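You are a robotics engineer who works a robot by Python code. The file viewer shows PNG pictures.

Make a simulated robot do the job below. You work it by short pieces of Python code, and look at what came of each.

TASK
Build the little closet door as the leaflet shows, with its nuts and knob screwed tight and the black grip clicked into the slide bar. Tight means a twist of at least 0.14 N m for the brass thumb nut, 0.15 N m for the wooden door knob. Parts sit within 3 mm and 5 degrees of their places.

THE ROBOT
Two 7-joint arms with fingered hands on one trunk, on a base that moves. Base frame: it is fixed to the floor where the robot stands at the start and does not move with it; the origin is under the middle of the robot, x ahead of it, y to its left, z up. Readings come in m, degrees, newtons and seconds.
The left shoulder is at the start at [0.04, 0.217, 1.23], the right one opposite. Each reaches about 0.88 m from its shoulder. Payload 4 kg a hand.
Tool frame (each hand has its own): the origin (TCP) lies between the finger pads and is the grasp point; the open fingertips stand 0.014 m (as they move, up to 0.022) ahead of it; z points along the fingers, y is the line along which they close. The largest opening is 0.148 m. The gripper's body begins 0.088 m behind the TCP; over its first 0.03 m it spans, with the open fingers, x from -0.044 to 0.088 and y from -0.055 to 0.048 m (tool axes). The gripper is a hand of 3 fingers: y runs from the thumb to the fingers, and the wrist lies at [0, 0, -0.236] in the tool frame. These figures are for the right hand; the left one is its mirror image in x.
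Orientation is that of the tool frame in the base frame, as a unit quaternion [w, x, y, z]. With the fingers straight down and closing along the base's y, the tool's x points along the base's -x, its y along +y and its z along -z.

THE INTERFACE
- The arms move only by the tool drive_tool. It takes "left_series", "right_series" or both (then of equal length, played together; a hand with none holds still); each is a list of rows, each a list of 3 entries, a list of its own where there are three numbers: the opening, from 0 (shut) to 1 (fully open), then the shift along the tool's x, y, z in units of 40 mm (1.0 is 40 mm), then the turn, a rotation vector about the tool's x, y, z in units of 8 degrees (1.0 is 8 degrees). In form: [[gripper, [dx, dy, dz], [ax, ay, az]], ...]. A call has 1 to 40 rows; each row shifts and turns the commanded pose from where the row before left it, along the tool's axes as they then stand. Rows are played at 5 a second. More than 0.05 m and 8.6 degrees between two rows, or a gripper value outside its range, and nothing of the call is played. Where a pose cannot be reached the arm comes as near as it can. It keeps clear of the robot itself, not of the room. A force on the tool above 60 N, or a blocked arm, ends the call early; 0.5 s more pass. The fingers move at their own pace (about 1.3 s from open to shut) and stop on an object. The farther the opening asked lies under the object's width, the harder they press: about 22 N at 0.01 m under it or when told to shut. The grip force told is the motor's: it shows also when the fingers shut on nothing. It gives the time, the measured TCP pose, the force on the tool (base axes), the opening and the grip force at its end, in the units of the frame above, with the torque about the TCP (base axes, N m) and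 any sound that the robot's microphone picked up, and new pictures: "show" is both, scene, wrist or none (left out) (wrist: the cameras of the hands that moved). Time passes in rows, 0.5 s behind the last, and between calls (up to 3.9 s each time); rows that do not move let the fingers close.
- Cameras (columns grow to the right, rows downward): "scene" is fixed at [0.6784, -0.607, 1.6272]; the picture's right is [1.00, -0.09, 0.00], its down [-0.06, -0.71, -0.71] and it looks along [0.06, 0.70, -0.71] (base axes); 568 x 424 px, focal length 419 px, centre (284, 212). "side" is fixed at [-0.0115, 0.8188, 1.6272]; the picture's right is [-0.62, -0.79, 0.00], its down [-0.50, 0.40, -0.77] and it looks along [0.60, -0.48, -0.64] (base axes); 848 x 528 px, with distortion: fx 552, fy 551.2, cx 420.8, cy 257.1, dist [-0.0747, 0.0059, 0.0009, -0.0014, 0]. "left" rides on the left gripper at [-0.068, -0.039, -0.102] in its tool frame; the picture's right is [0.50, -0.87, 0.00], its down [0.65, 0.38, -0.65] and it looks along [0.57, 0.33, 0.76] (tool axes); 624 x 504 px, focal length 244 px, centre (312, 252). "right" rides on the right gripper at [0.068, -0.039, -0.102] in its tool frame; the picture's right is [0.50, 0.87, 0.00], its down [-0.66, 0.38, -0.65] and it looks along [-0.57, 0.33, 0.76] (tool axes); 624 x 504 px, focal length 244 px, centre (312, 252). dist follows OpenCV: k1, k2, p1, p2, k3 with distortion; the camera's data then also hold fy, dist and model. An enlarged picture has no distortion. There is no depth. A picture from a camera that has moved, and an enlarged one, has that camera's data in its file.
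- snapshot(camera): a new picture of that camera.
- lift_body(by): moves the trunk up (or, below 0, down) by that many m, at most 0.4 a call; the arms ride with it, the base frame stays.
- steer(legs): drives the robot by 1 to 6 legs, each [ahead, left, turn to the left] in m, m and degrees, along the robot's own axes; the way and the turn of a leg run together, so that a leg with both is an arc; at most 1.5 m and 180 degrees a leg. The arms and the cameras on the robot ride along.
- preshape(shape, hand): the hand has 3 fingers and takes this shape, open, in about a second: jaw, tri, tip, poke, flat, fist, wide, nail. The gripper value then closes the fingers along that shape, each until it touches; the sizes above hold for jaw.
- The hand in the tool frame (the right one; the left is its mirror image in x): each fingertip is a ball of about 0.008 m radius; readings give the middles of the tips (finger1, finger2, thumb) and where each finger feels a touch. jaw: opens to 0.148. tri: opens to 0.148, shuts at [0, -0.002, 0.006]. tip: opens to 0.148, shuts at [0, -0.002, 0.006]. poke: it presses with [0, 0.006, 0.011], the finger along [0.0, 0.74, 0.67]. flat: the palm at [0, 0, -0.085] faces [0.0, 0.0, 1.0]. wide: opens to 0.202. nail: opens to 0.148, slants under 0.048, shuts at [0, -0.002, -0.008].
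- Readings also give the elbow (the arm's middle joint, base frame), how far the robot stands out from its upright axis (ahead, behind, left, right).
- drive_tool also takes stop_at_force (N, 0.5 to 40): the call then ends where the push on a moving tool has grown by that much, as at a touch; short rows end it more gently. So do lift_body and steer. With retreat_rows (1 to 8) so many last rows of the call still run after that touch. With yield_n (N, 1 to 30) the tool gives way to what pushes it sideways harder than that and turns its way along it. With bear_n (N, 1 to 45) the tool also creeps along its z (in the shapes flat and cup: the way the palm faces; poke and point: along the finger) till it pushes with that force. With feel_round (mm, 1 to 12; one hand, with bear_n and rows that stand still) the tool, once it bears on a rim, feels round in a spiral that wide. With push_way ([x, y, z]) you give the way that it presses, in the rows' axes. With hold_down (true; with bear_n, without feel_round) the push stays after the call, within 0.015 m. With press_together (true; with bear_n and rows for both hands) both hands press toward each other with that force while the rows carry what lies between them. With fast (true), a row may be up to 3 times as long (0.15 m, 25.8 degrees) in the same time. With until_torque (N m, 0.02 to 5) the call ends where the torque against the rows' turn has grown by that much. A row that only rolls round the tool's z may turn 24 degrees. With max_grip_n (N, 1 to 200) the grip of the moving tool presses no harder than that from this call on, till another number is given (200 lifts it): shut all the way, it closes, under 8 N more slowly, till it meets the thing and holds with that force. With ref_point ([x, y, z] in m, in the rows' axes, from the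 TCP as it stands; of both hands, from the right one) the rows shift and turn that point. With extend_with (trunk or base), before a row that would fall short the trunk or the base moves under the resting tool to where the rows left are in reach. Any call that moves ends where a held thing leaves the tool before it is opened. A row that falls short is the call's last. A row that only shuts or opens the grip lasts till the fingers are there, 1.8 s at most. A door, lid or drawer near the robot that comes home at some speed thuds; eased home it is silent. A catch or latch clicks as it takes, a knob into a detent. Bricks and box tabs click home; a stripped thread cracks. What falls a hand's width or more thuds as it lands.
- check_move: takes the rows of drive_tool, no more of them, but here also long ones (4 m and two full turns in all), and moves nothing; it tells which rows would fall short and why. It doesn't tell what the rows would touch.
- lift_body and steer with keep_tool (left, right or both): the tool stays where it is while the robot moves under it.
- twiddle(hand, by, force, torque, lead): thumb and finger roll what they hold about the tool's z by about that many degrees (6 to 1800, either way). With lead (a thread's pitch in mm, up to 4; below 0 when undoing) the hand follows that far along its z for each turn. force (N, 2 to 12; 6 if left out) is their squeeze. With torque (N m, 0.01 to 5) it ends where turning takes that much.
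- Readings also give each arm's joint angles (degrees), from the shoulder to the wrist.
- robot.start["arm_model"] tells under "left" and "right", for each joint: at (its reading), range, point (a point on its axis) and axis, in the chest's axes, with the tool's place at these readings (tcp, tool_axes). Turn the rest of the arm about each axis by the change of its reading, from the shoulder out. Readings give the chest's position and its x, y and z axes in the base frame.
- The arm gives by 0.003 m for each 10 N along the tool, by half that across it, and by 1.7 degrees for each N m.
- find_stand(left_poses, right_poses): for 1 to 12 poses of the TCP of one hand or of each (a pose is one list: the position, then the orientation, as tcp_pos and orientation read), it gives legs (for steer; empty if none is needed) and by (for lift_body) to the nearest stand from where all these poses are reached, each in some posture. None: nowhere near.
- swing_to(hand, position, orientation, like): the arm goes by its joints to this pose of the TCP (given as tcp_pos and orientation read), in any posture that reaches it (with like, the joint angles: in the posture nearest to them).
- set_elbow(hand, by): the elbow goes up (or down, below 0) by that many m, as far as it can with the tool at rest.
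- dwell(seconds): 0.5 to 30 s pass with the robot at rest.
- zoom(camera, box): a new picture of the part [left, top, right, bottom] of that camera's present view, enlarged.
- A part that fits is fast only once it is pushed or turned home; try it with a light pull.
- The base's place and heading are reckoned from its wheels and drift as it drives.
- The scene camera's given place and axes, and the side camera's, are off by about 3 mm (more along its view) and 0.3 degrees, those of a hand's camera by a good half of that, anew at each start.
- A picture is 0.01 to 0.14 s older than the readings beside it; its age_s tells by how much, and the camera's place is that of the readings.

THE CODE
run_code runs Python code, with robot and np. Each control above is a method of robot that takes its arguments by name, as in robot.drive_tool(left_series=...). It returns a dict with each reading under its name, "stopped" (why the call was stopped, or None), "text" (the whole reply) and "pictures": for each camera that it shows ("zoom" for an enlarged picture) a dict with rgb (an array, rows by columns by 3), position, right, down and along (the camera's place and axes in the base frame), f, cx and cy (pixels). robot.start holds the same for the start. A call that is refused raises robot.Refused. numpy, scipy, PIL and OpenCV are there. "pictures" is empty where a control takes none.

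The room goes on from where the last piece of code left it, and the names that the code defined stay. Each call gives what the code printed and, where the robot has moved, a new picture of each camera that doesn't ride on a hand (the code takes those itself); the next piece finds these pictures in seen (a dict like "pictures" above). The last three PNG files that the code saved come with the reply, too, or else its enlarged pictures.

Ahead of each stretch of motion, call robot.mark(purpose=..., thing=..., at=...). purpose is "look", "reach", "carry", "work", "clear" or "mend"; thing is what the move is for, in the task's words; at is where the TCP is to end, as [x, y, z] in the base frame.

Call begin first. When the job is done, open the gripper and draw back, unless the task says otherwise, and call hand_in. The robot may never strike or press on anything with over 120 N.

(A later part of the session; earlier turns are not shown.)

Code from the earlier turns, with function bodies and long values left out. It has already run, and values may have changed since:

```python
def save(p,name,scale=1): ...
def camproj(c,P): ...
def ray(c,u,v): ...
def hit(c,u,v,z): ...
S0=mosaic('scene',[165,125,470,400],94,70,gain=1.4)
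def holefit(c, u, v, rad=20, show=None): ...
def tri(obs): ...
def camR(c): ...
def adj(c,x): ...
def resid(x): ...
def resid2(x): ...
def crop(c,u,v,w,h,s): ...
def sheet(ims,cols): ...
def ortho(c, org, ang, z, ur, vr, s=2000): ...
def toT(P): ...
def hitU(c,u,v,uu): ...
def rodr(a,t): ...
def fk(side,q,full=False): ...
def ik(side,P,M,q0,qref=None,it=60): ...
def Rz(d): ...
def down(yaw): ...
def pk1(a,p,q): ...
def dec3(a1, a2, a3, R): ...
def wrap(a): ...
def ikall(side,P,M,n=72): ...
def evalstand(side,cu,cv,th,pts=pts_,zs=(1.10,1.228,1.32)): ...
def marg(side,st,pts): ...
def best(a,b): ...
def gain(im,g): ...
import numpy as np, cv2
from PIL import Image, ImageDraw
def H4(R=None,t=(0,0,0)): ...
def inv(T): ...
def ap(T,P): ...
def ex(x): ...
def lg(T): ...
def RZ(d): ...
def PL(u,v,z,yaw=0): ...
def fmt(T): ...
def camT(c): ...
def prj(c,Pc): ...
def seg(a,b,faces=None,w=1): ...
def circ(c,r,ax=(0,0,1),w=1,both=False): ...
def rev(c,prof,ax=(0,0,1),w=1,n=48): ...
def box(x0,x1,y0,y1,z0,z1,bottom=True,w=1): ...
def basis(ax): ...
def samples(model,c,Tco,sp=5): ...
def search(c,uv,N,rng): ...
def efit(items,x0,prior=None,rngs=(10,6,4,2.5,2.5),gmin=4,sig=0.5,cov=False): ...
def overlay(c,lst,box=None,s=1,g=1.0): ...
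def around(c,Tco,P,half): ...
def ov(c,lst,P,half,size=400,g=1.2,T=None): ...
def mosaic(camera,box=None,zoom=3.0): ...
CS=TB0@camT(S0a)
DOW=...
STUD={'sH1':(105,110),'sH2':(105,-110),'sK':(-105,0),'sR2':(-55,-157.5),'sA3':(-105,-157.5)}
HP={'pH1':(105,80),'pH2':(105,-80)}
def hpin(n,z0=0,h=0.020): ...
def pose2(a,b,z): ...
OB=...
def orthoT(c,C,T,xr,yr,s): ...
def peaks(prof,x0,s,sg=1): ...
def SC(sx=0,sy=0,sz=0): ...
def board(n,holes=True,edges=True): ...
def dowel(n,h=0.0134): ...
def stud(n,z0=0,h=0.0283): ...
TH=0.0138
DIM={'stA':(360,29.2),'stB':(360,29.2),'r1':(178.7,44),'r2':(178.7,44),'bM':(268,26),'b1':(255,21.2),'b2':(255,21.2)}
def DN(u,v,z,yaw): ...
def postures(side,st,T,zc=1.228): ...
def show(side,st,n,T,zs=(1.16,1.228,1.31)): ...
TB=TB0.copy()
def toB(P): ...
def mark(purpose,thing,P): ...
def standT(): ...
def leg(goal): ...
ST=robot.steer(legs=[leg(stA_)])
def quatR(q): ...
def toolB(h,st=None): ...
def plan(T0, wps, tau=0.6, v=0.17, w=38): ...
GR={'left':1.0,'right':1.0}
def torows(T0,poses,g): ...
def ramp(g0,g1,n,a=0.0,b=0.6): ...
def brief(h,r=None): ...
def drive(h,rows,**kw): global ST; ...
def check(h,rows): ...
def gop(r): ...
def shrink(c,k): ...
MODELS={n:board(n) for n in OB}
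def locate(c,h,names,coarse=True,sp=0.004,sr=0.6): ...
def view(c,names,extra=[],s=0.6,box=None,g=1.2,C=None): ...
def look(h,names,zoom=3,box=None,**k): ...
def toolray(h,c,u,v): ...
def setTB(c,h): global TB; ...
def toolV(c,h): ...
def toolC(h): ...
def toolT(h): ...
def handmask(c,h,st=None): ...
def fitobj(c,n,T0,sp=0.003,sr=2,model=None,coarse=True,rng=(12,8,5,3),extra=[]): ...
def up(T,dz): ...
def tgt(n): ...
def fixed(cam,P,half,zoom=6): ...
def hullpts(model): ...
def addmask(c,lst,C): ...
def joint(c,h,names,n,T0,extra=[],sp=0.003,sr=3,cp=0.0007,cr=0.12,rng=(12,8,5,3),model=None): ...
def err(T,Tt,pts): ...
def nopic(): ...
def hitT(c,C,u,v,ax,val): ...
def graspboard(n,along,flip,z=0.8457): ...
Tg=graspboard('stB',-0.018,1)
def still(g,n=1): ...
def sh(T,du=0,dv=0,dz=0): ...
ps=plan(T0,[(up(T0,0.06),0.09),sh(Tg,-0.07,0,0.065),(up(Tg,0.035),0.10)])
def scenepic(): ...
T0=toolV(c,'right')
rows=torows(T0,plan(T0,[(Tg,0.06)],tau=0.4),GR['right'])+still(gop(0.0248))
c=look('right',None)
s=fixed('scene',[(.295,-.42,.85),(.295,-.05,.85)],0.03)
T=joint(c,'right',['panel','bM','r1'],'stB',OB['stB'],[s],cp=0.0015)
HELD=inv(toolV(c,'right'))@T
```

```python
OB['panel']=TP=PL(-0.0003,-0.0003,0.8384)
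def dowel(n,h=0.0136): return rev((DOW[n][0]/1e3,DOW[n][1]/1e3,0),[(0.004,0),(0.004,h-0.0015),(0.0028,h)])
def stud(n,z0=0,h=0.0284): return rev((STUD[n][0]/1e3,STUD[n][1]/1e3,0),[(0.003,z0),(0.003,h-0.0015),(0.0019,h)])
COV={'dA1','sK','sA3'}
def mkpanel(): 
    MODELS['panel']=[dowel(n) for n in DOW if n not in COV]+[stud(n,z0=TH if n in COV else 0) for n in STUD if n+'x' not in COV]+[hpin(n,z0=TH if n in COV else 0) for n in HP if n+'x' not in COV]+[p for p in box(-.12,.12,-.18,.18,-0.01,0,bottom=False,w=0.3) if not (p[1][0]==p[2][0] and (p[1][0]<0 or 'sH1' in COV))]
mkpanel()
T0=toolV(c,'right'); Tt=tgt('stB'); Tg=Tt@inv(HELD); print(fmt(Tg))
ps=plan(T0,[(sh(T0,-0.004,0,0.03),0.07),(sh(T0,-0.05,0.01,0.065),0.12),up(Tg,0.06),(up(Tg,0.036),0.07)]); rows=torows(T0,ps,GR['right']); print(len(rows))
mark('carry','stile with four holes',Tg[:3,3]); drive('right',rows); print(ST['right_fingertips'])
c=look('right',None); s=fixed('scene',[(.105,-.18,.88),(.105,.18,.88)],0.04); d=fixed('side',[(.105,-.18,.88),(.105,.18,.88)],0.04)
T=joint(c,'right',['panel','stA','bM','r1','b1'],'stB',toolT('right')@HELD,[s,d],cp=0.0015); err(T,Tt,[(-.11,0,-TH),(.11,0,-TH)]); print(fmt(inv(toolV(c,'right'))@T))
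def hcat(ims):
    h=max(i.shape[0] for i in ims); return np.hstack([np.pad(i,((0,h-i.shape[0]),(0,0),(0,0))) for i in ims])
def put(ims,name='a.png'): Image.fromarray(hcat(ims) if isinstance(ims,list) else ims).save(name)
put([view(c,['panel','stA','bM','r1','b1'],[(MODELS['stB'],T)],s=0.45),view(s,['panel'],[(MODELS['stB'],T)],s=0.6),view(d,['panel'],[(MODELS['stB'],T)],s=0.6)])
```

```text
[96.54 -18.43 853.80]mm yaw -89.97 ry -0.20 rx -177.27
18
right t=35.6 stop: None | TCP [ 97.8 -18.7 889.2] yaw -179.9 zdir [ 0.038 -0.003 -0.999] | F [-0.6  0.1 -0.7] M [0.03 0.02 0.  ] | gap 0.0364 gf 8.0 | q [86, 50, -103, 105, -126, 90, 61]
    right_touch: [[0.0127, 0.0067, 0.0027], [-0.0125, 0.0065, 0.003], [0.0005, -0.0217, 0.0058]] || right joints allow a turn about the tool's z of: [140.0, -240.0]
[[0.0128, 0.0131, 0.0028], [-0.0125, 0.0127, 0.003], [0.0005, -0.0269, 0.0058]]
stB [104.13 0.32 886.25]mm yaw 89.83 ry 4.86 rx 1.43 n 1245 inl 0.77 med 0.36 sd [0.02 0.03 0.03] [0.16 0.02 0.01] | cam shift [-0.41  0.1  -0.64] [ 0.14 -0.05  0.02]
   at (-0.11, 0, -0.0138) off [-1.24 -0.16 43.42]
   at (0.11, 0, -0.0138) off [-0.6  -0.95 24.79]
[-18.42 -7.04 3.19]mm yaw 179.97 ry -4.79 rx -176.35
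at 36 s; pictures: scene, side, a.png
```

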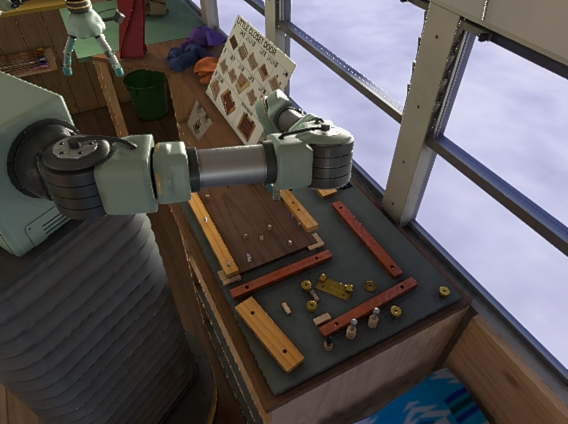

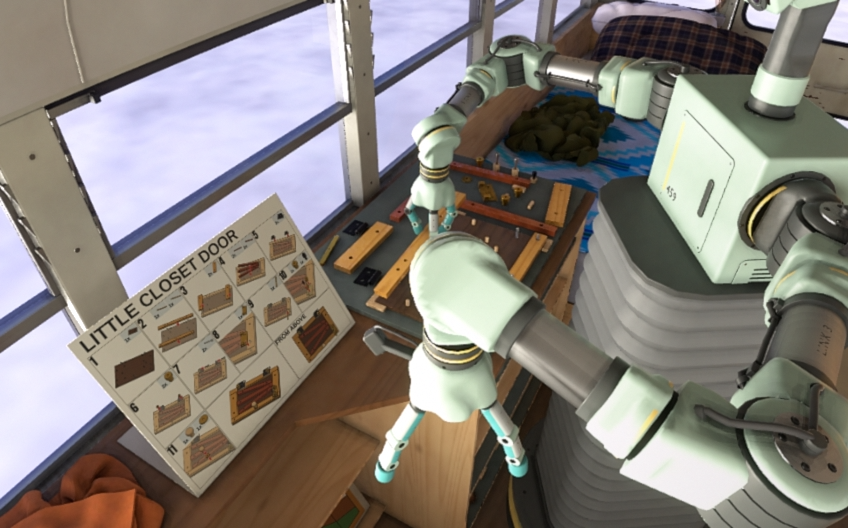

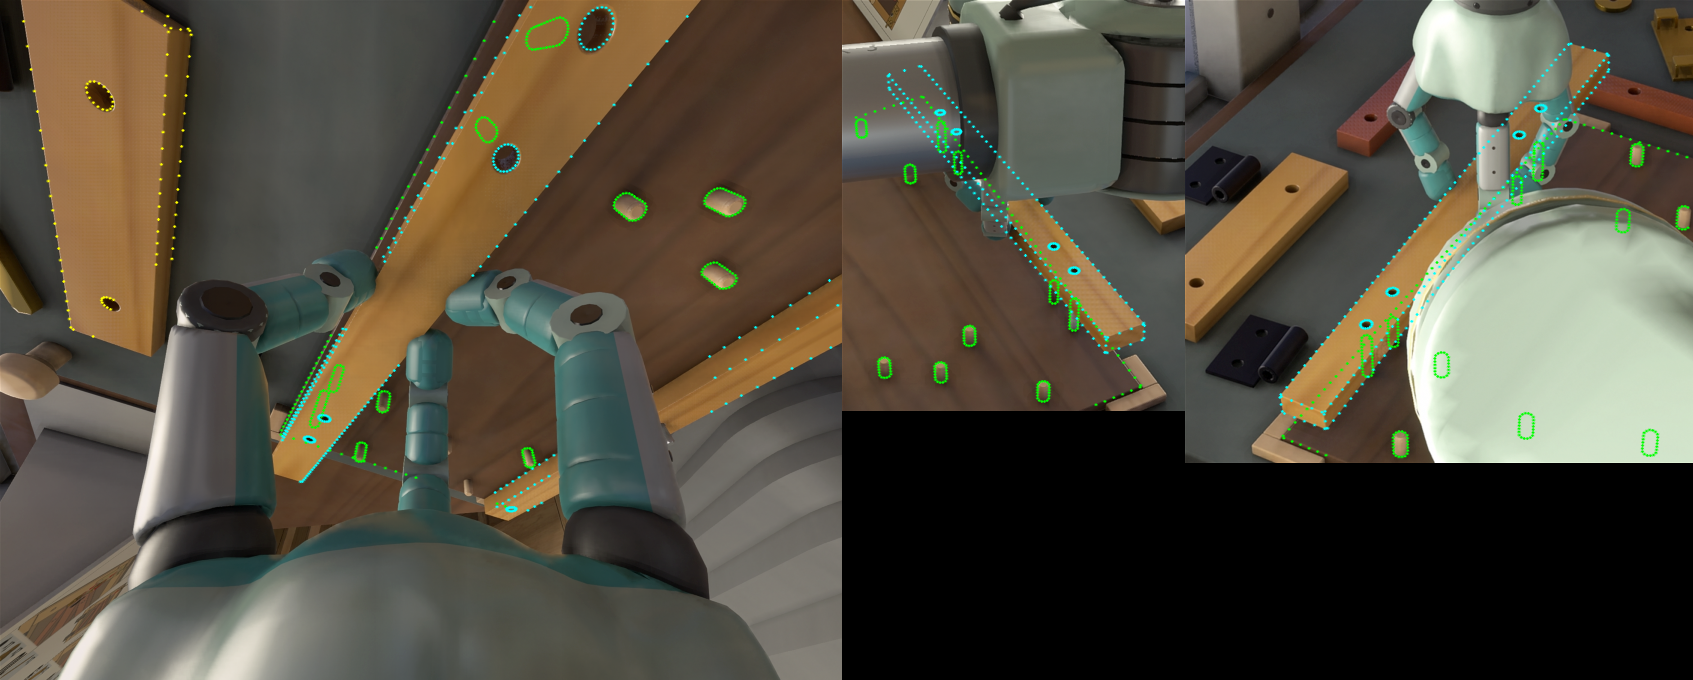

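```python
T0=toolV(c,'right'); HELD=inv(T0)@T
def pitched(Tt,dz,p): return up(Tt,dz)@PL(0,0,-TH)@ex([0,0,0,0,np.radians(p),0])@PL(0,0,TH)
T1=pitched(Tt,0.028,1.3)@inv(HELD); T2=pitched(Tt,0.021,-0.3)@inv(HELD); T3=pitched(Tt,-0.002,-0.5)@inv(HELD)
ps=plan(T0,[(T1,0.015),(T2,0.015),(T3,0.022)],tau=0.2,w=5)
drive('right',torows(T0,ps,GR['right']),stop_at_force=7); print(ST['right_fingertips'])
c=look('right',None); s=fixed('scene',[(.105,-.18,.86),(.105,.18,.86)],0.04); d=fixed('side',[(.105,-.18,.86),(.105,.18,.86)],0.04)
T=joint(c,'right',['panel','stA','bM','r1','b1'],'stB',toolT('right')@HELD,[s,d],cp=0.0015); err(T,Tt,[(-.11,0,-TH),(.11,0,-TH)]); print(fmt(inv(toolV(c,'right'))@T))
put([view(s,[],[(MODELS['stB'],T)],s=0.8),view(d,[],[(MODELS['stB'],T)],s=0.8)])
```

```text
right t=38.9 stop: None | TCP [ 97.4 -19.4 854.9] yaw 179.8 zdir [ 0.07   0.092 -0.993] | F [-0.7 -0.8  5.3] M [-0.08  0.03 -0.04] | gap 0.0362 gf 5.9 | q [79, 53, -100, 106, -129, 80, 65]
    right_touch: [[0.0174, 0.0076, 0.0102], [-0.0189, 0.0075, 0.0048], [-0.0001, -0.0217, 0.006]] || right joints allow a turn about the tool's z of: [140.0, -250.0]
[[0.0169, 0.0128, 0.0045], [-0.0197, 0.0126, 0.0047], [0.0002, -0.0282, 0.0065]]
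stB [104.78 0.82 852.71]mm yaw 90.17 ry -0.03 rx 0.14 n 1140 inl 0.75 med 0.4 sd [0.03 0.03 0.04] [0.16 0.02 0.01] | cam shift [-0.26  0.36  0.26] [ 0.14 -0.08 -0.04]
   at (-0.11, 0, -0.0138) off [0.37 1.13 0.45]
   at (0.11, 0, -0.0138) off [-0.28  1.13  0.57]
[-19.30 -6.92 3.47]mm yaw 179.54 ry -5.28 rx -175.63
at 39 s; pictures: scene, side, a.png
```

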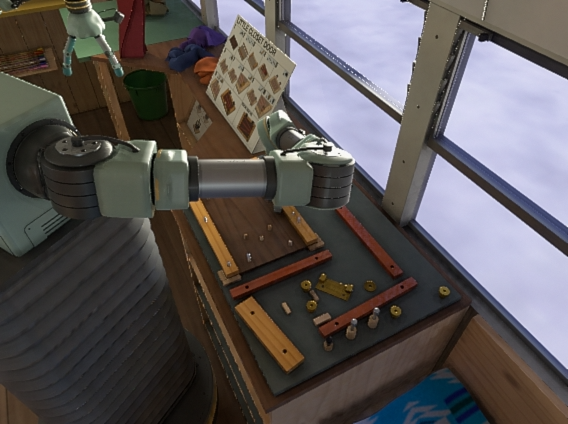

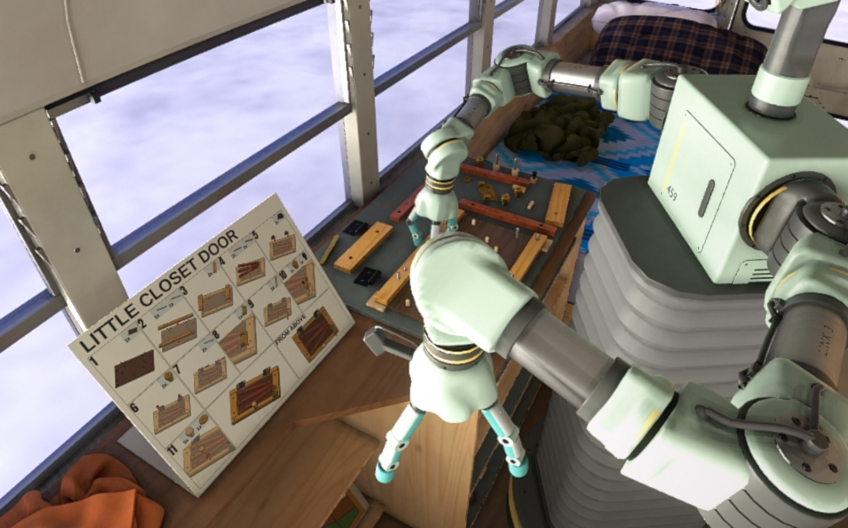

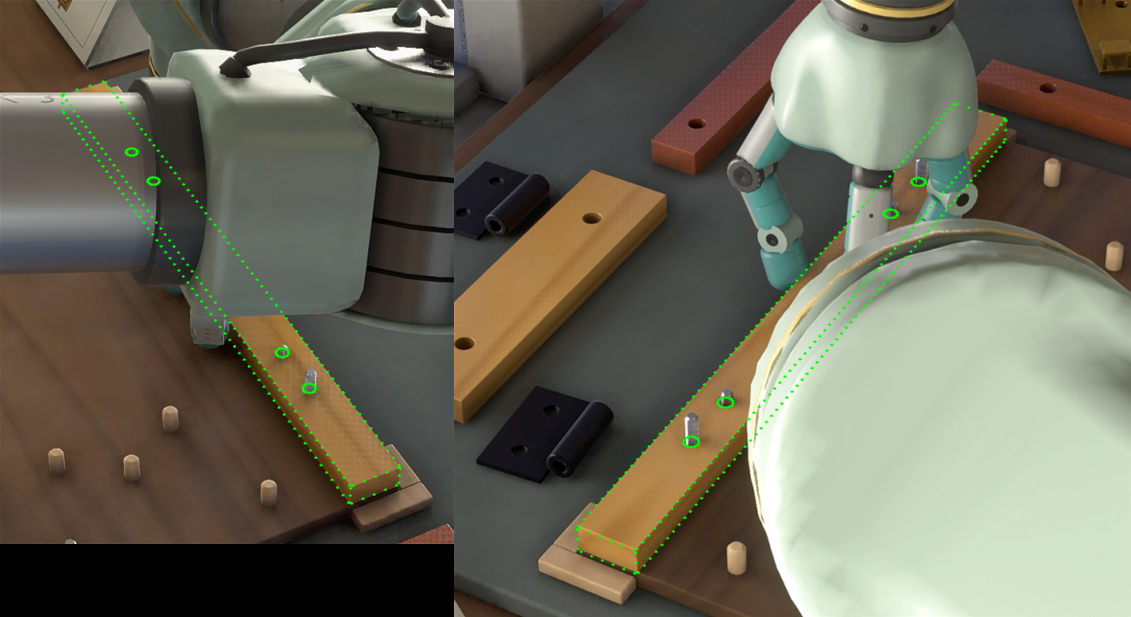

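```python
OB['stB']=T.copy(); COV|={'sH1','sH2','pH1','pH2'}; mkpanel()
def release(h,thing,r):
    mark('clear',thing,toolT(h)[:3,3]); drive(h,still(gop(r)))
def reach(h,thing,Tg,r,mid=[],lift=0.055,hov=0.032,v=0.17,first=None):
    T0=toolT(h); wps=([(up(T0,lift),0.09)] if lift else [])+mid+[up(Tg,hov+0.025),(up(Tg,hov),0.09)]
    ps=plan(T0,wps,v=v); rows=torows(T0,ps,ramp(GR[h],gop(r),len(ps),0.2,0.6)); k=robot.check_move(**{h+'_series':rows})
    assert 'every row is in reach' in k['text'],k['text']
    mark('reach',thing,Tg[:3,3]); drive(h,rows)
def refit_panel(cs):
    x,info=efit([(q,MODELS['panel'],(lambda x,q=q: inv(q['C'])@OB['panel']@PL(x[0],x[1],0,np.degrees(x[2])))) for q in cs],np.zeros(3),None,(4,2.5,2.5))
    OB['panel']=OB['panel']@PL(x[0],x[1],0,np.degrees(x[2])); print('panel',fmt(OB['panel']),info['inl'],info['med'])
release('right','stile with four holes',0.038)
Tg=graspboard('r1',0,1); print(fmt(Tg),Tg[:3,1])
reach('right','left rail',Tg,0.047)
s=fixed('scene',[(-.12,-.18,.85),(-.12,.18,.85),(.12,-.18,.85),(.12,.18,.85)],0.02); refit_panel([s])
for n in ('stA','stB'): OB[n]=fitobj(s,n,OB[n],sp=(0.002,0.002,0.0004),sr=(0.2,0.1,1),coarse=False)
c=look('right',['panel','r1','stB','stA','bM']); print(fmt(toolV(c,'right')))
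put([view(c,['panel','r1','stB','stA','bM'],s=0.45),view(s,['panel','stA','stB'],s=0.6)])
```

```text
right t=40.7 stop: None | TCP [ 99.1 -17.5 856.4] yaw 179.8 zdir [ 0.072  0.091 -0.993] | F [1.2 2.2 5.9] M [-0.17  0.04 -0.02] | gap 0.0604 gf 0.1 | q [80, 53, -100, 106, -129, 81, 65]
    right_mean force: [-0.2, 1.08, 3.77] || right_touch: [[0.0351, 0.0147, 0.0136], -, -] || right joints allow a turn about the tool's z of: [140.0, -250.0]
[227.23 40.00 845.70]mm yaw -89.82 ry 0.00 rx 180.00 [-1.     -0.0032  0.    ]
right t=43.5 stop: None | TCP [226.   38.7 871.9] yaw -179.7 zdir [-0.007  0.003 -1.   ] | F [0.8 0.4 0.7] M [ 0.03  0.01 -0.01] | gap 0.0771 gf 0.1 | q [83, 32, -100, 57, -113, 89, 30]
    right joints allow a turn about the tool's z of: [150.0, -200.0]
panel [-0.17 -0.32 838.40]mm yaw -0.00 ry 0.00 rx 0.00 0.92 0.37
stA [-105.24 0.31 852.05]mm yaw 89.95 ry -0.13 rx -0.03 n 234 inl 0.97 med 0.1 sd [0.35 0.08 0.37] [0.18 0.08 0.02]
stB [105.60 -0.04 852.52]mm yaw 89.97 ry 0.04 rx 0.12 n 266 inl 0.93 med 0.14 sd [0.36 0.18 0.37] [0.17 0.06 0.03]
locate: cam shift [-0.61 -1.5   0.27] rot [ 0.14 -0.04 -0.04] n 599 inl 0.86 med 0.3 sd [0.05 0.08 0.04] [0.022 0.017 0.012]
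[226.18 39.16 872.08]mm yaw -89.85 ry 0.20 rx 179.69
at 44 s; pictures: scene, side, a.png
```

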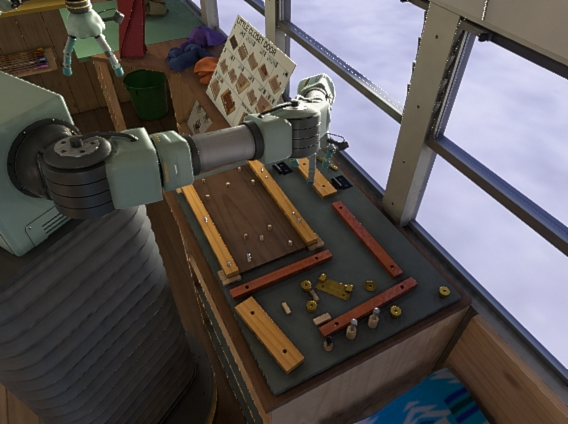

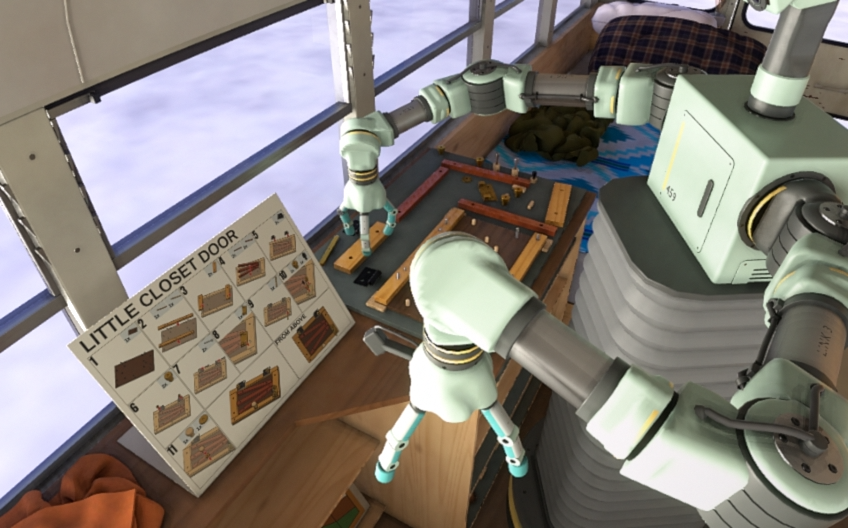

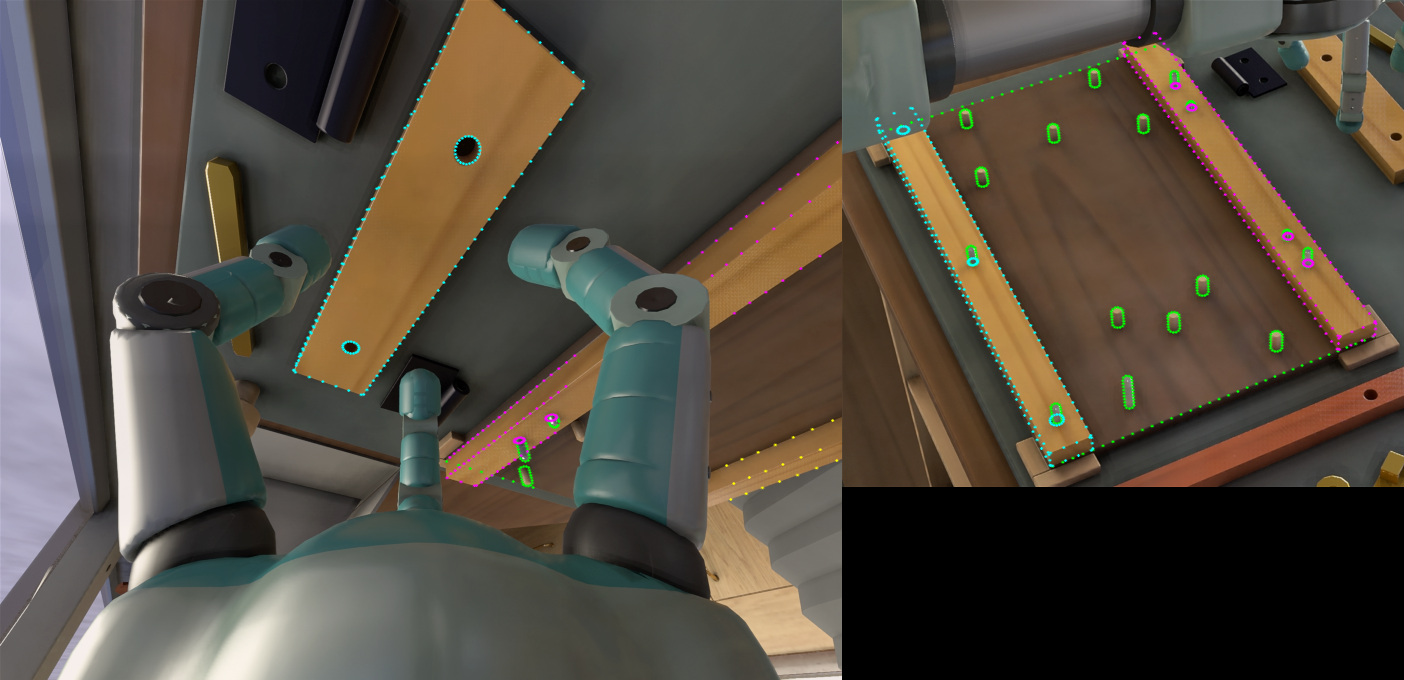

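```python
CMD={}
def drive(h,rows,**kw):
    global ST
    ST=robot.drive_tool(**{h+'_series':rows},**kw); GR[h]=rows[-1][0]; brief(h)
    if ST['stopped'] or 'bear_n' in kw or h not in CMD: CMD[h]=toolC(h)
    else:
        for g,p,a in rows: CMD[h]=CMD[h]@ex(np.r_[np.array(p)*0.04,np.radians(np.array(a)*8)])
    return ST
def free(h): CMD[h]=toolC(h)
def cmdT(h): return TB@CMD[h]
def tgt(n):
    a=np.degrees(np.arctan2(176.7,34.38))
    return OB['panel']@{'r1':PL(0,.1575,TH,180),'r2':PL(0,-.1575,TH,180),'bM':PL(0,0,TH,90),'b1':PL(-.04994,0,TH,180-a),'b2':PL(.04994,0,TH,a)}[n]
def grab(h,n,thing,Tg,r,names):
    global c,HELD,T
    free(h); T0=toolV(c,h); mark('reach',thing,Tg[:3,3])
    drive(h,torows(T0,plan(T0,[(Tg,0.06)],tau=0.4),GR[h])+still(gop(r))); print(ST[h+'_fingertips'])
    c=look(h,None); T=joint(c,h,names,n,OB[n],[],cp=0.0015,sp=(0.002,0.002,0.0015),sr=(3,0.7,2)); HELD=inv(toolV(c,h))@T; print('in tool',fmt(HELD))
grab('right','r1','left rail',Tg,0.0345,['panel','stB','stA','bM'])
T0=toolV(c,'right'); Tt=tgt('r1'); Tg=Tt@inv(HELD); print(fmt(Tg),Tg[:3,1])
ps=plan(T0,[(up(T0,0.06),0.09),up(Tg,0.05),(up(Tg,0.022),0.07)]); rows=torows(T0,ps,GR['right']); print(len(rows)); k=check('right',rows)
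assert 'every row is in reach' in k['text']
mark('carry','left rail',Tg[:3,3]); drive('right',rows); print(ST['right_fingertips'])
def hover(h,n,names,Tt,pts,half=0.03,cams=('scene',),T0=None,**k):
    global c,T,HELD,FX
    T0=toolT(h)@HELD if T0 is None else T0
    c=look(h,None); FX=[fixed(q,ap(T0,hullpts(MODELS[n])),half) for q in cams]
    T=joint(c,h,names,n,T0,FX,cp=0.0015,**k); err(T,Tt,pts); HELD=inv(toolV(c,h))@T; print('in tool',fmt(HELD))
    put([view(c,names,[(MODELS[n],T)],s=0.45)]+[view(q,['panel'],[(MODELS[n],T)],s=min(1.5,680/max(q['rgb'].shape[:2]))) for q in FX])
hover('right','r1',['panel','stA','stB'],Tt,[(-.055,0,-TH),(.055,0,-TH)])
```

```text
right t=47.0 stop: None | TCP [227.5  40.7 845.6] yaw -179.9 zdir [ 0.002 -0.003 -1.   ] | F [0.8 0.  0.4] M [ 0.02 -0.06 -0.05] | gap 0.0535 gf 3.6 | q [80, 31, -100, 54, -114, 86, 30]
    right_touch: [[0.0223, 0.012, 0.0038], [-0.0228, 0.0121, 0.0041], [-0.0004, -0.032, 0.0056]] || right joints allow a turn about the tool's z of: [150.0, -200.0]
[[0.0231, 0.0178, 0.0041], [-0.0229, 0.0183, 0.0039], [0.0003, -0.0382, 0.0067]]
r1 [235.81 40.40 843.62]mm yaw 90.14 ry -0.08 rx -0.17 n 485 inl 0.85 med 0.19 sd [0.4  0.32 0.28] [0.12 0.06 0.06] | cam shift [0.46 0.38 0.27] [ 0.04 -0.08  0.05]
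in tool [0.14 -9.39 1.76]mm yaw -179.94 ry 0.27 rx -179.94
[-0.30 147.78 853.95]mm yaw 0.06 ry -0.27 rx -179.94 [ 0.001 -1.    -0.001]
21
check: every row is in reach
right fingertips at the last pose, as now bent (base frame): [[0.61, 0.307, 0.875], [0.568, 0.289, 0.874], [0.568, 0.349, 0.873]]
right t=52.7 stop: None | TCP [ -0.2 147.8 876.1] yaw -90.0 zdir [ 0.005  0.003 -1.   ] | F [-0.7 -0.8 -1.3] M [-0.01 -0.03  0.02] | gap 0.0548 gf 4.1 | q [88, 24, -109, 98, -119, 84, -7]
    right_touch: [[0.0279, 0.0147, 0.0049], [-0.028, 0.0131, 0.0045], [-0.0006, -0.0312, 0.0066]] || right joints allow a turn about the tool's z of: [210.0, -170.0]
[[0.028, 0.0177, 0.006], [-0.0281, 0.018, 0.0051], [0.0006, -0.0368, 0.0055]]
r1 [-1.11 155.64 872.71]mm yaw 179.22 ry -0.20 rx -3.39 n 1005 inl 0.76 med 0.52 sd [0.04 0.04 0.06] [0.14 0.05 0.02] | cam shift [-0.11  0.78  0.76] [ 0.1  -0.16 -0.12]
   at (-0.055, 0, -0.0138) off [-0.99 -1.46 20.34]
   at (0.055, 0, -0.0138) off [-0.98  0.03 20.72]
in tool [-0.14 -7.50 3.87]mm yaw -179.30 ry 0.77 rx 176.90
at 53 s; pictures: scene, side, a.png
```

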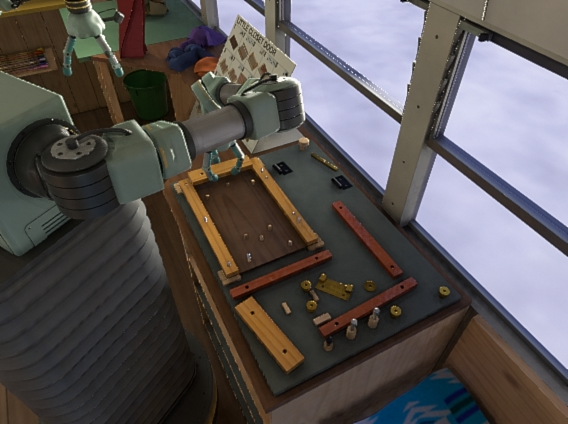

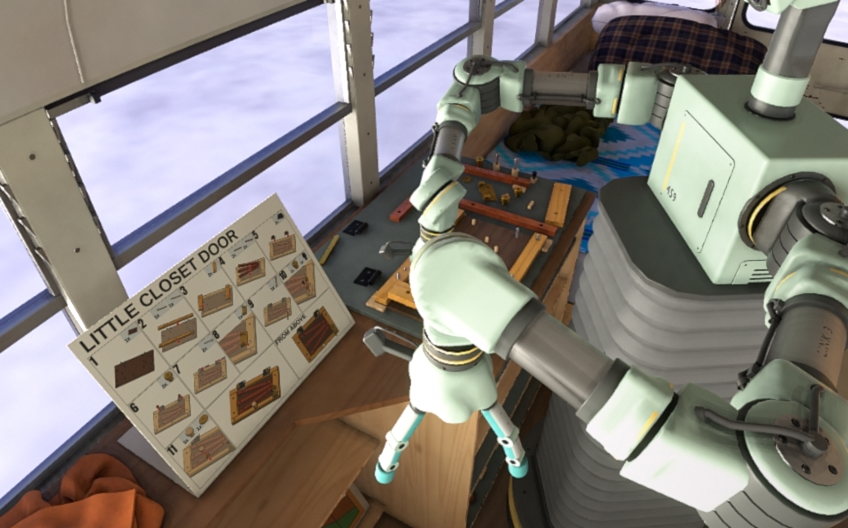

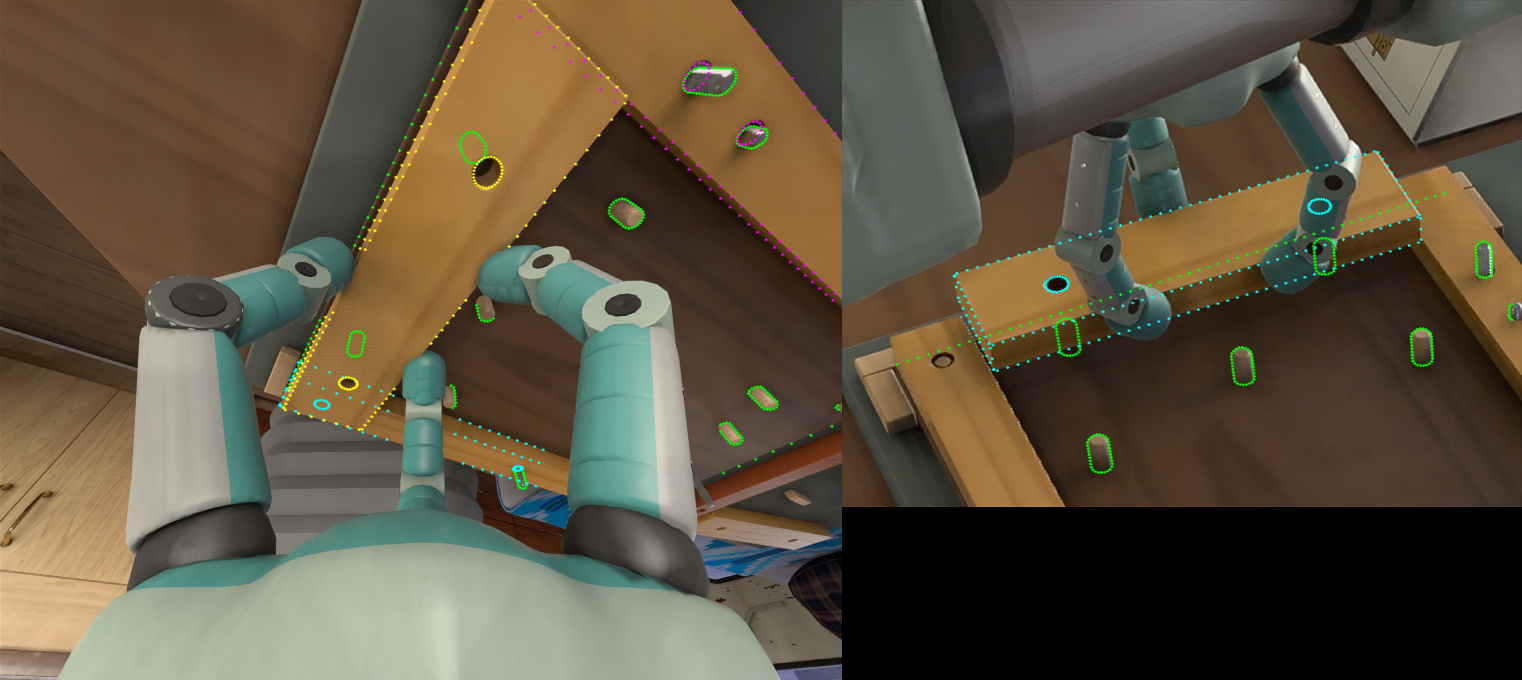

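```python
def lower(h,Tt,z1,stop=7,over=0.0015,v=0.022):
    free(h); T0=toolV(c,h); Hi=inv(HELD)
    ps=plan(T0,[(up(Tt,z1)@Hi,0.015),(up(Tt,-over)@Hi,v)],tau=0.2,w=9)
    drive(h,torows(T0,ps,GR[h]),stop_at_force=stop); print(ST[h+'_fingertips'])
lower('right',Tt,0.0165)
hover('right','r1',['panel','stA','stB'],Tt,[(-.055,0,-TH),(.055,0,-TH)])
```

```text
right t=55.0 stop: None | TCP [ -0.2 147.5 856.1] yaw -89.2 zdir [ 0.008 -0.054 -0.998] | F [ 0.  -1.5  1.5] M [-0.    0.02 -0.04] | gap 0.0542 gf 2.0 | q [87, 20, -110, 94, -119, 85, -9]
    right_touch: [[0.0288, 0.0131, 0.0054], [-0.0267, 0.0131, 0.0052], [0.0007, -0.0311, 0.0062]] || right joints allow a turn about the tool's z of: [210.0, -160.0]
[[0.028, 0.0177, 0.006], [-0.0276, 0.0183, 0.0058], [0.0006, -0.0368, 0.0055]]
r1 [-0.34 157.30 852.54]mm yaw -179.67 ry 0.07 rx -0.02 n 1078 inl 0.73 med 0.43 sd [0.03 0.04 0.04] [0.11 0.04 0.02] | cam shift [ 0.17  1.68 -1.5 ] [ 0.08 -0.1  -0.11]
   at (-0.055, 0, -0.0138) off [-0.16  0.44  0.41]
   at (0.055, 0, -0.0138) off [-0.16 -0.19  0.27]
in tool [0.04 -7.37 3.03]mm yaw -179.57 ry 0.55 rx 176.98
at 55 s; pictures: scene, side, a.png
```

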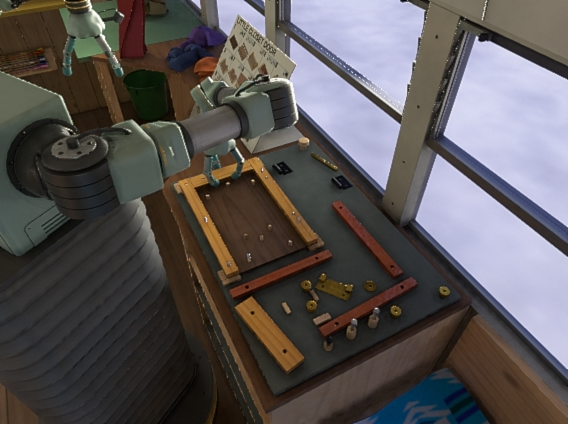

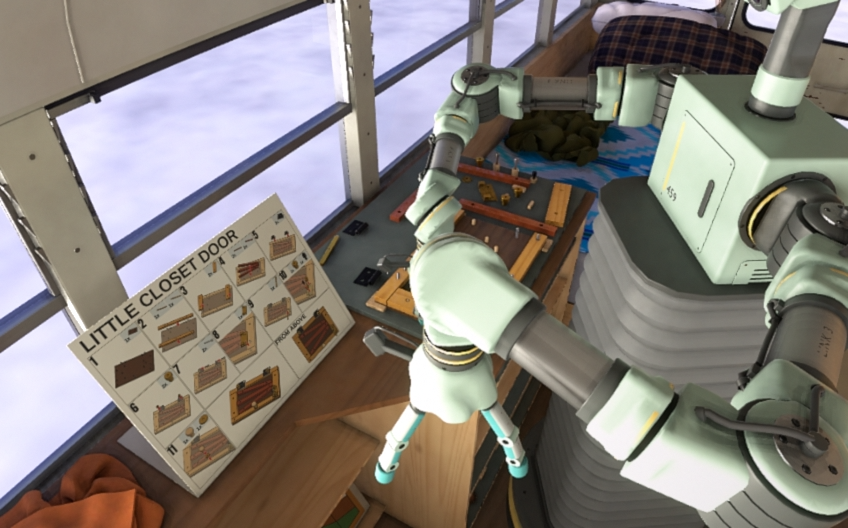

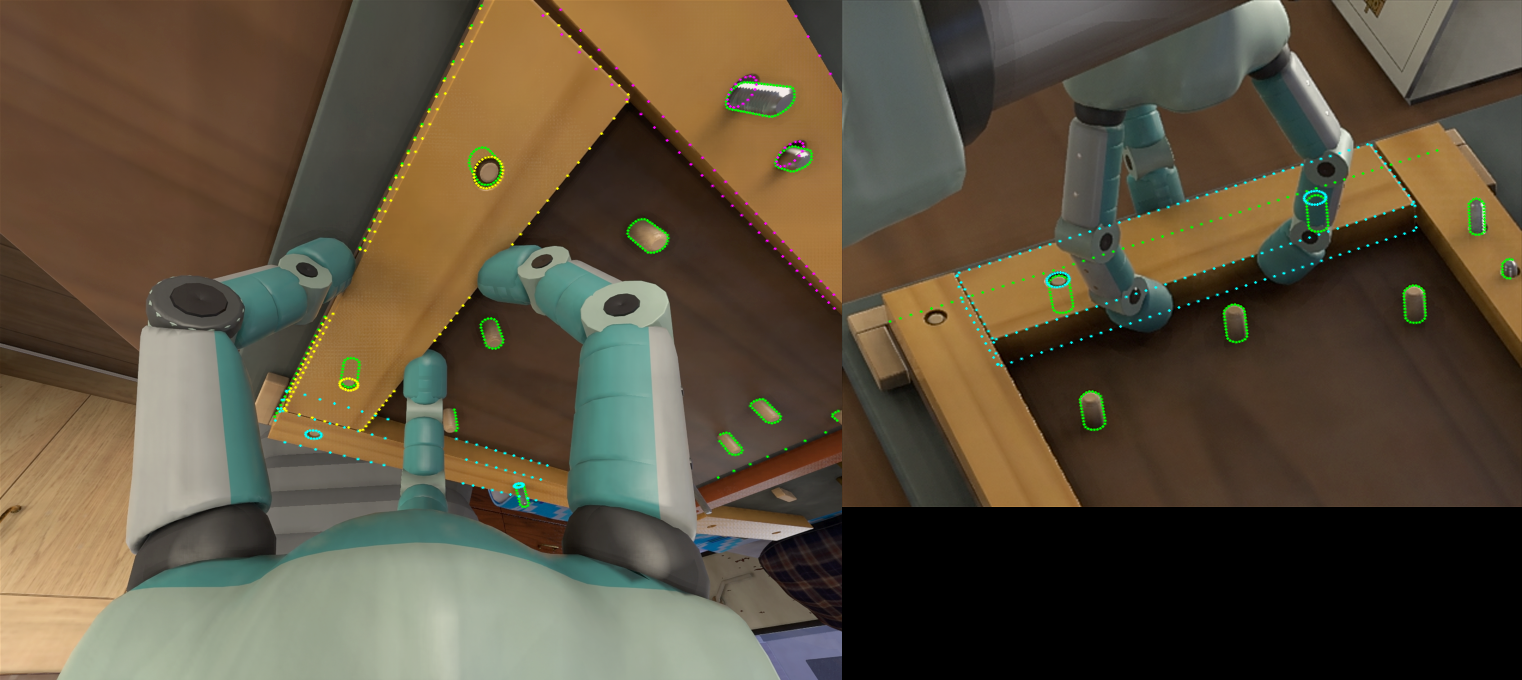

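```python
OB['r1']=T.copy(); COV|={'dR1a','dR1b'}; mkpanel()
def lift(by,**k):
    global ST
    a=np.array(ST['chest position']); ST=robot.lift_body(by=by,**k); brief('right'); print(ST['chest position'],ST['trunk travel left (down, up)'])
    for h in list(CMD): free(h)
release('right','left rail',0.046)
mark('clear','left rail',toolT('right')[:3,3]+[0,0,0.075]); lift(0.075)
Tg=graspboard('r2',0,1,z=0.8452); print(fmt(Tg),Tg[:3,1])
def reach(h,thing,Tg,r,mid=[],lift=0.055,hov=0.032,v=0.17,go=True):
    T0=cmdT(h); wps=([(up(T0,lift),0.09)] if lift else [])+mid+[up(Tg,hov+0.025),(up(Tg,hov),0.09)]
    ps=plan(T0,wps,v=v); rows=torows(T0,ps,ramp(GR[h],gop(r),len(ps),0.2,0.6)); k=robot.check_move(**{h+'_series':rows})
    assert 'every row is in reach' in k['text'],k['text']
    mark('reach',thing,Tg[:3,3]); drive(h,rows)
reach('right','right rail',Tg,0.048,mid=[DN(-0.01,-0.17,0.925,225)],lift=0)
c=look('right',['panel','r2','stB','stA','b1']); print(fmt(toolV(c,'right')))
put([view(c,['panel','r2','stB','stA','b1'],s=0.45)])
```

```text
right t=56.2 stop: None | TCP [ -0.7 148.2 853.9] yaw -89.0 zdir [ 0.008 -0.056 -0.998] | F [ 0.4 -0.2 -0.6] M [-0.02 -0.   -0.05] | gap 0.0755 gf 0.0 | q [87, 20, -110, 94, -119, 85, -9]
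    right_mean force: [0.25, -0.14, 0.71] || right joints allow a turn about the tool's z of: [210.0, -160.0]
right t=57.8 stop: None | TCP [ -0.  147.7 930.2] yaw -89.1 zdir [ 0.005 -0.06  -0.998] | F [ 0.1  0.3 -0.4] M [ 0.02  0.03 -0.02] | gap 0.0758 gf 0.0 | q [87, 20, -111, 93, -118, 85, -9]
[0.2286, -0.023, 1.3048] [-0.474, 0.032]
[-106.17 -347.51 845.20]mm yaw -79.07 ry 0.00 rx 180.00 [-0.9819 -0.1896  0.    ]
right t=62.9 stop: None | TCP [-106.4 -348.9  877.8] yaw -169.2 zdir [-0.002  0.006 -1.   ] | F [-0.1  0.8  0.8] M [ 0.02 -0.06 -0.02] | gap 0.0786 gf 0.0 | q [75, 104, -129, 134, -146, 59, 47]
    right joints allow a turn about the tool's z of: [180.0, -240.0]
locate: cam shift [-0.3   0.78 -0.46] rot [ 0.07  0.13 -0.07] n 510 inl 0.87 med 0.33 sd [0.07 0.1  0.04] [0.033 0.019 0.015]
[-105.96 -347.68 876.98]mm yaw -79.17 ry 0.26 rx 179.88
at 63 s; pictures: scene, side, a.png
```

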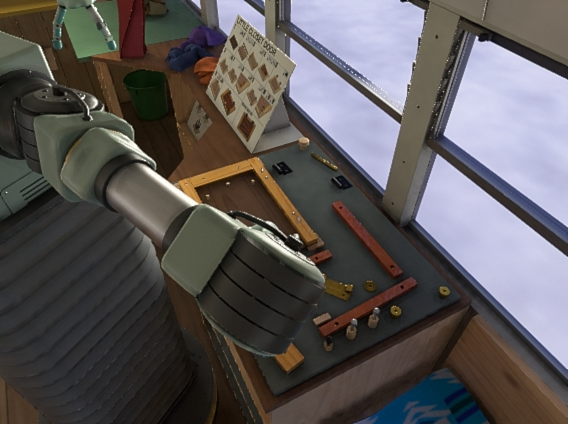

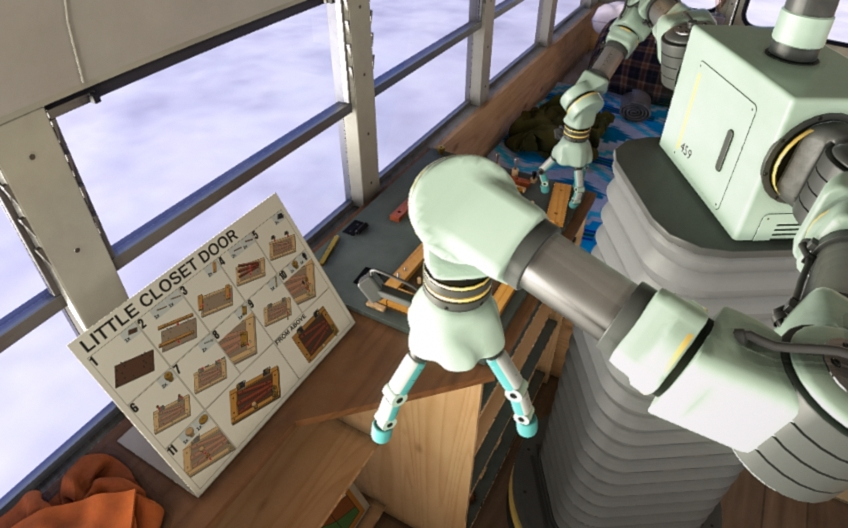

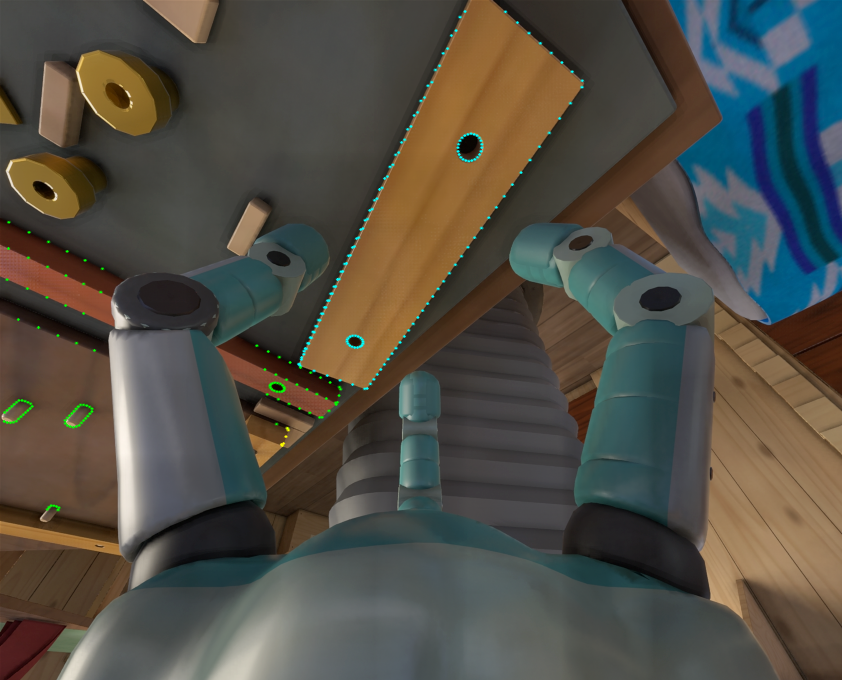

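```python
grab('right','r2','right rail',Tg,0.032,['panel','stB','stA','b1'])
def carry(h,thing,Tt,hov,mid=[],lift=0.06,pre=0.025):
    T0=toolV(c,h); Tg=Tt@inv(HELD)
    ps=plan(T0,[(up(T0,lift),0.09)]+mid+[up(Tg,hov+pre),(up(Tg,hov),0.07)]); rows=torows(T0,ps,GR[h]); k=robot.check_move(**{h+'_series':rows})
    assert 'every row is in reach' in k['text'],k['text']
    mark('carry',thing,Tg[:3,3]); drive(h,rows); print(ST[h+'_fingertips'])
Tt=OB['panel']@PL(0,-.1575,TH,0)
carry('right','right rail',Tt,0.036)
hover('right','r2',['panel','stA','stB','b1','r1'],Tt,[(-.055,0,-TH),(.055,0,-TH)],cams=('scene','side'))
```

```text
right t=65.7 stop: None | TCP [-105.8 -347.7  846.2] yaw -169.2 zdir [ 0.001 -0.004 -1.   ] | F [ 1.3 -0.7  2.3] M [ 0.01 -0.05  0.01] | gap 0.0488 gf 7.1 | q [67, 98, -129, 130, -152, 52, 59]
    right_touch: [[0.0119, 0.0128, 0.0006], [-0.0121, 0.0116, 0.0006], [0.0003, -0.032, 0.0054]] || right joints allow a turn about the tool's z of: [120.0, -240.0]
[[0.0121, 0.0168, 0.0016], [-0.012, 0.0169, 0.0012], [-0.0005, -0.0365, 0.0053]]
r2 [-96.56 -346.09 845.12]mm yaw 100.90 ry -0.00 rx 3.37 n 452 inl 0.86 med 0.22 sd [0.36 0.27 0.28] [0.14 0.06 0.08] | cam shift [-0.77  0.29 -0.83] [ 0.05  0.1  -0.05]
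in tool [-0.26 -9.69 0.64]mm yaw -179.99 ry 0.24 rx -176.66
right t=70.7 stop: None | TCP [  -1.4 -148.   887.8] yaw 90.0 zdir [ 0.001 -0.057 -0.998] | F [ 0.1  0.2 -0.8] M [-0.04  0.03  0.02] | gap 0.0507 gf 6.0 | q [71, 67, -105, 125, -140, 85, 160]
    right_touch: [[0.0202, 0.0121, 0.0039], [-0.0209, 0.0124, 0.0036], [-0.0003, -0.0309, 0.0064]] || right joints allow a turn about the tool's z of: [20.0, -350.0]
[[0.0218, 0.0182, 0.0044], [-0.0213, 0.0177, 0.0042], [-0.0005, -0.0365, 0.0053]]
r2 [-1.66 -156.42 886.38]mm yaw -0.32 ry -0.18 rx -2.56 n 1026 inl 0.82 med 0.35 sd [0.04 0.03 0.05] [0.11 0.04 0.02] | cam shift [-1.14 -0.57 -0.61] [ 0.01 -0.03 -0.04]
   at (-0.055, 0, -0.0138) off [-1.44  1.08 34.01]
   at (0.055, 0, -0.0138) off [-1.44  0.48 34.37]
in tool [-0.32 -8.24 2.09]mm yaw -179.68 ry 0.18 rx -179.36
at 71 s; pictures: scene, side
```

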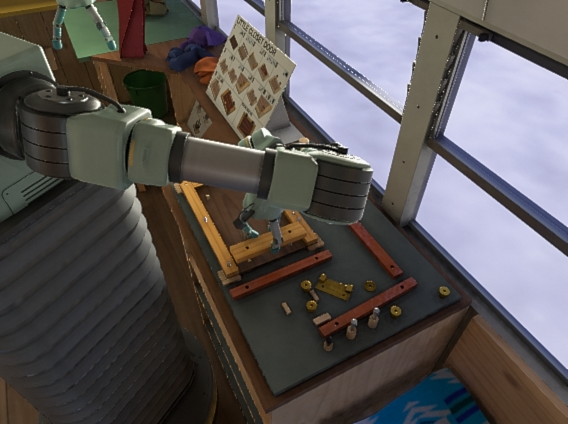

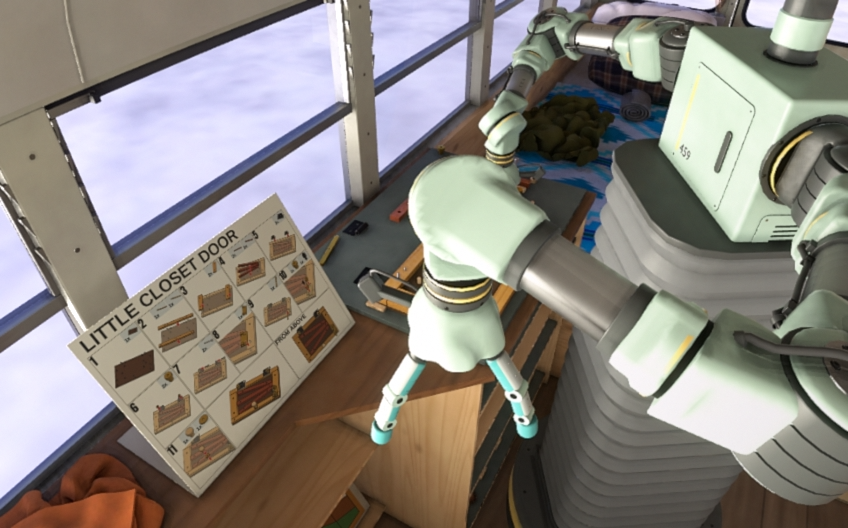

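```python
lower('right',Tt,0.0305)
hover('right','r2',['panel','stA','stB','b1','r1'],Tt,[(-.055,0,-TH),(.055,0,-TH)])
```

```text
right t=73.3 stop: None | TCP [   1.1 -148.7  854.2] yaw 90.6 zdir [-0.007 -0.015 -1.   ] | F [-0.1 -1.6  2.1] M [-0.07  0.01  0.  ] | gap 0.0512 gf 7.7 | q [66, 67, -104, 120, -141, 77, 161]
    right_touch: [[0.0208, 0.0138, 0.0031], [-0.0208, 0.0129, 0.0023], [-0.0002, -0.0311, 0.0059]] || right joints allow a turn about the tool's z of: [20.0, -350.0]
[[0.0205, 0.0192, 0.0026], [-0.0202, 0.0185, 0.0027], [0.0, -0.0356, 0.0056]]
r2 [0.03 -157.37 852.54]mm yaw 0.10 ry -0.06 rx 0.34 n 890 inl 0.82 med 0.37 sd [0.03 0.03 0.05] [0.12 0.04 0.02] | cam shift [-0.43 -1.72  0.77] [ 0.08  0.04 -0.07]
   at (-0.055, 0, -0.0138) off [0.23 0.43 0.28]
   at (0.055, 0, -0.0138) off [0.23 0.64 0.39]
in tool [-0.47 -7.70 1.19]mm yaw -179.50 ry 0.51 rx -178.81
at 73 s; pictures: scene, side, a.png
```

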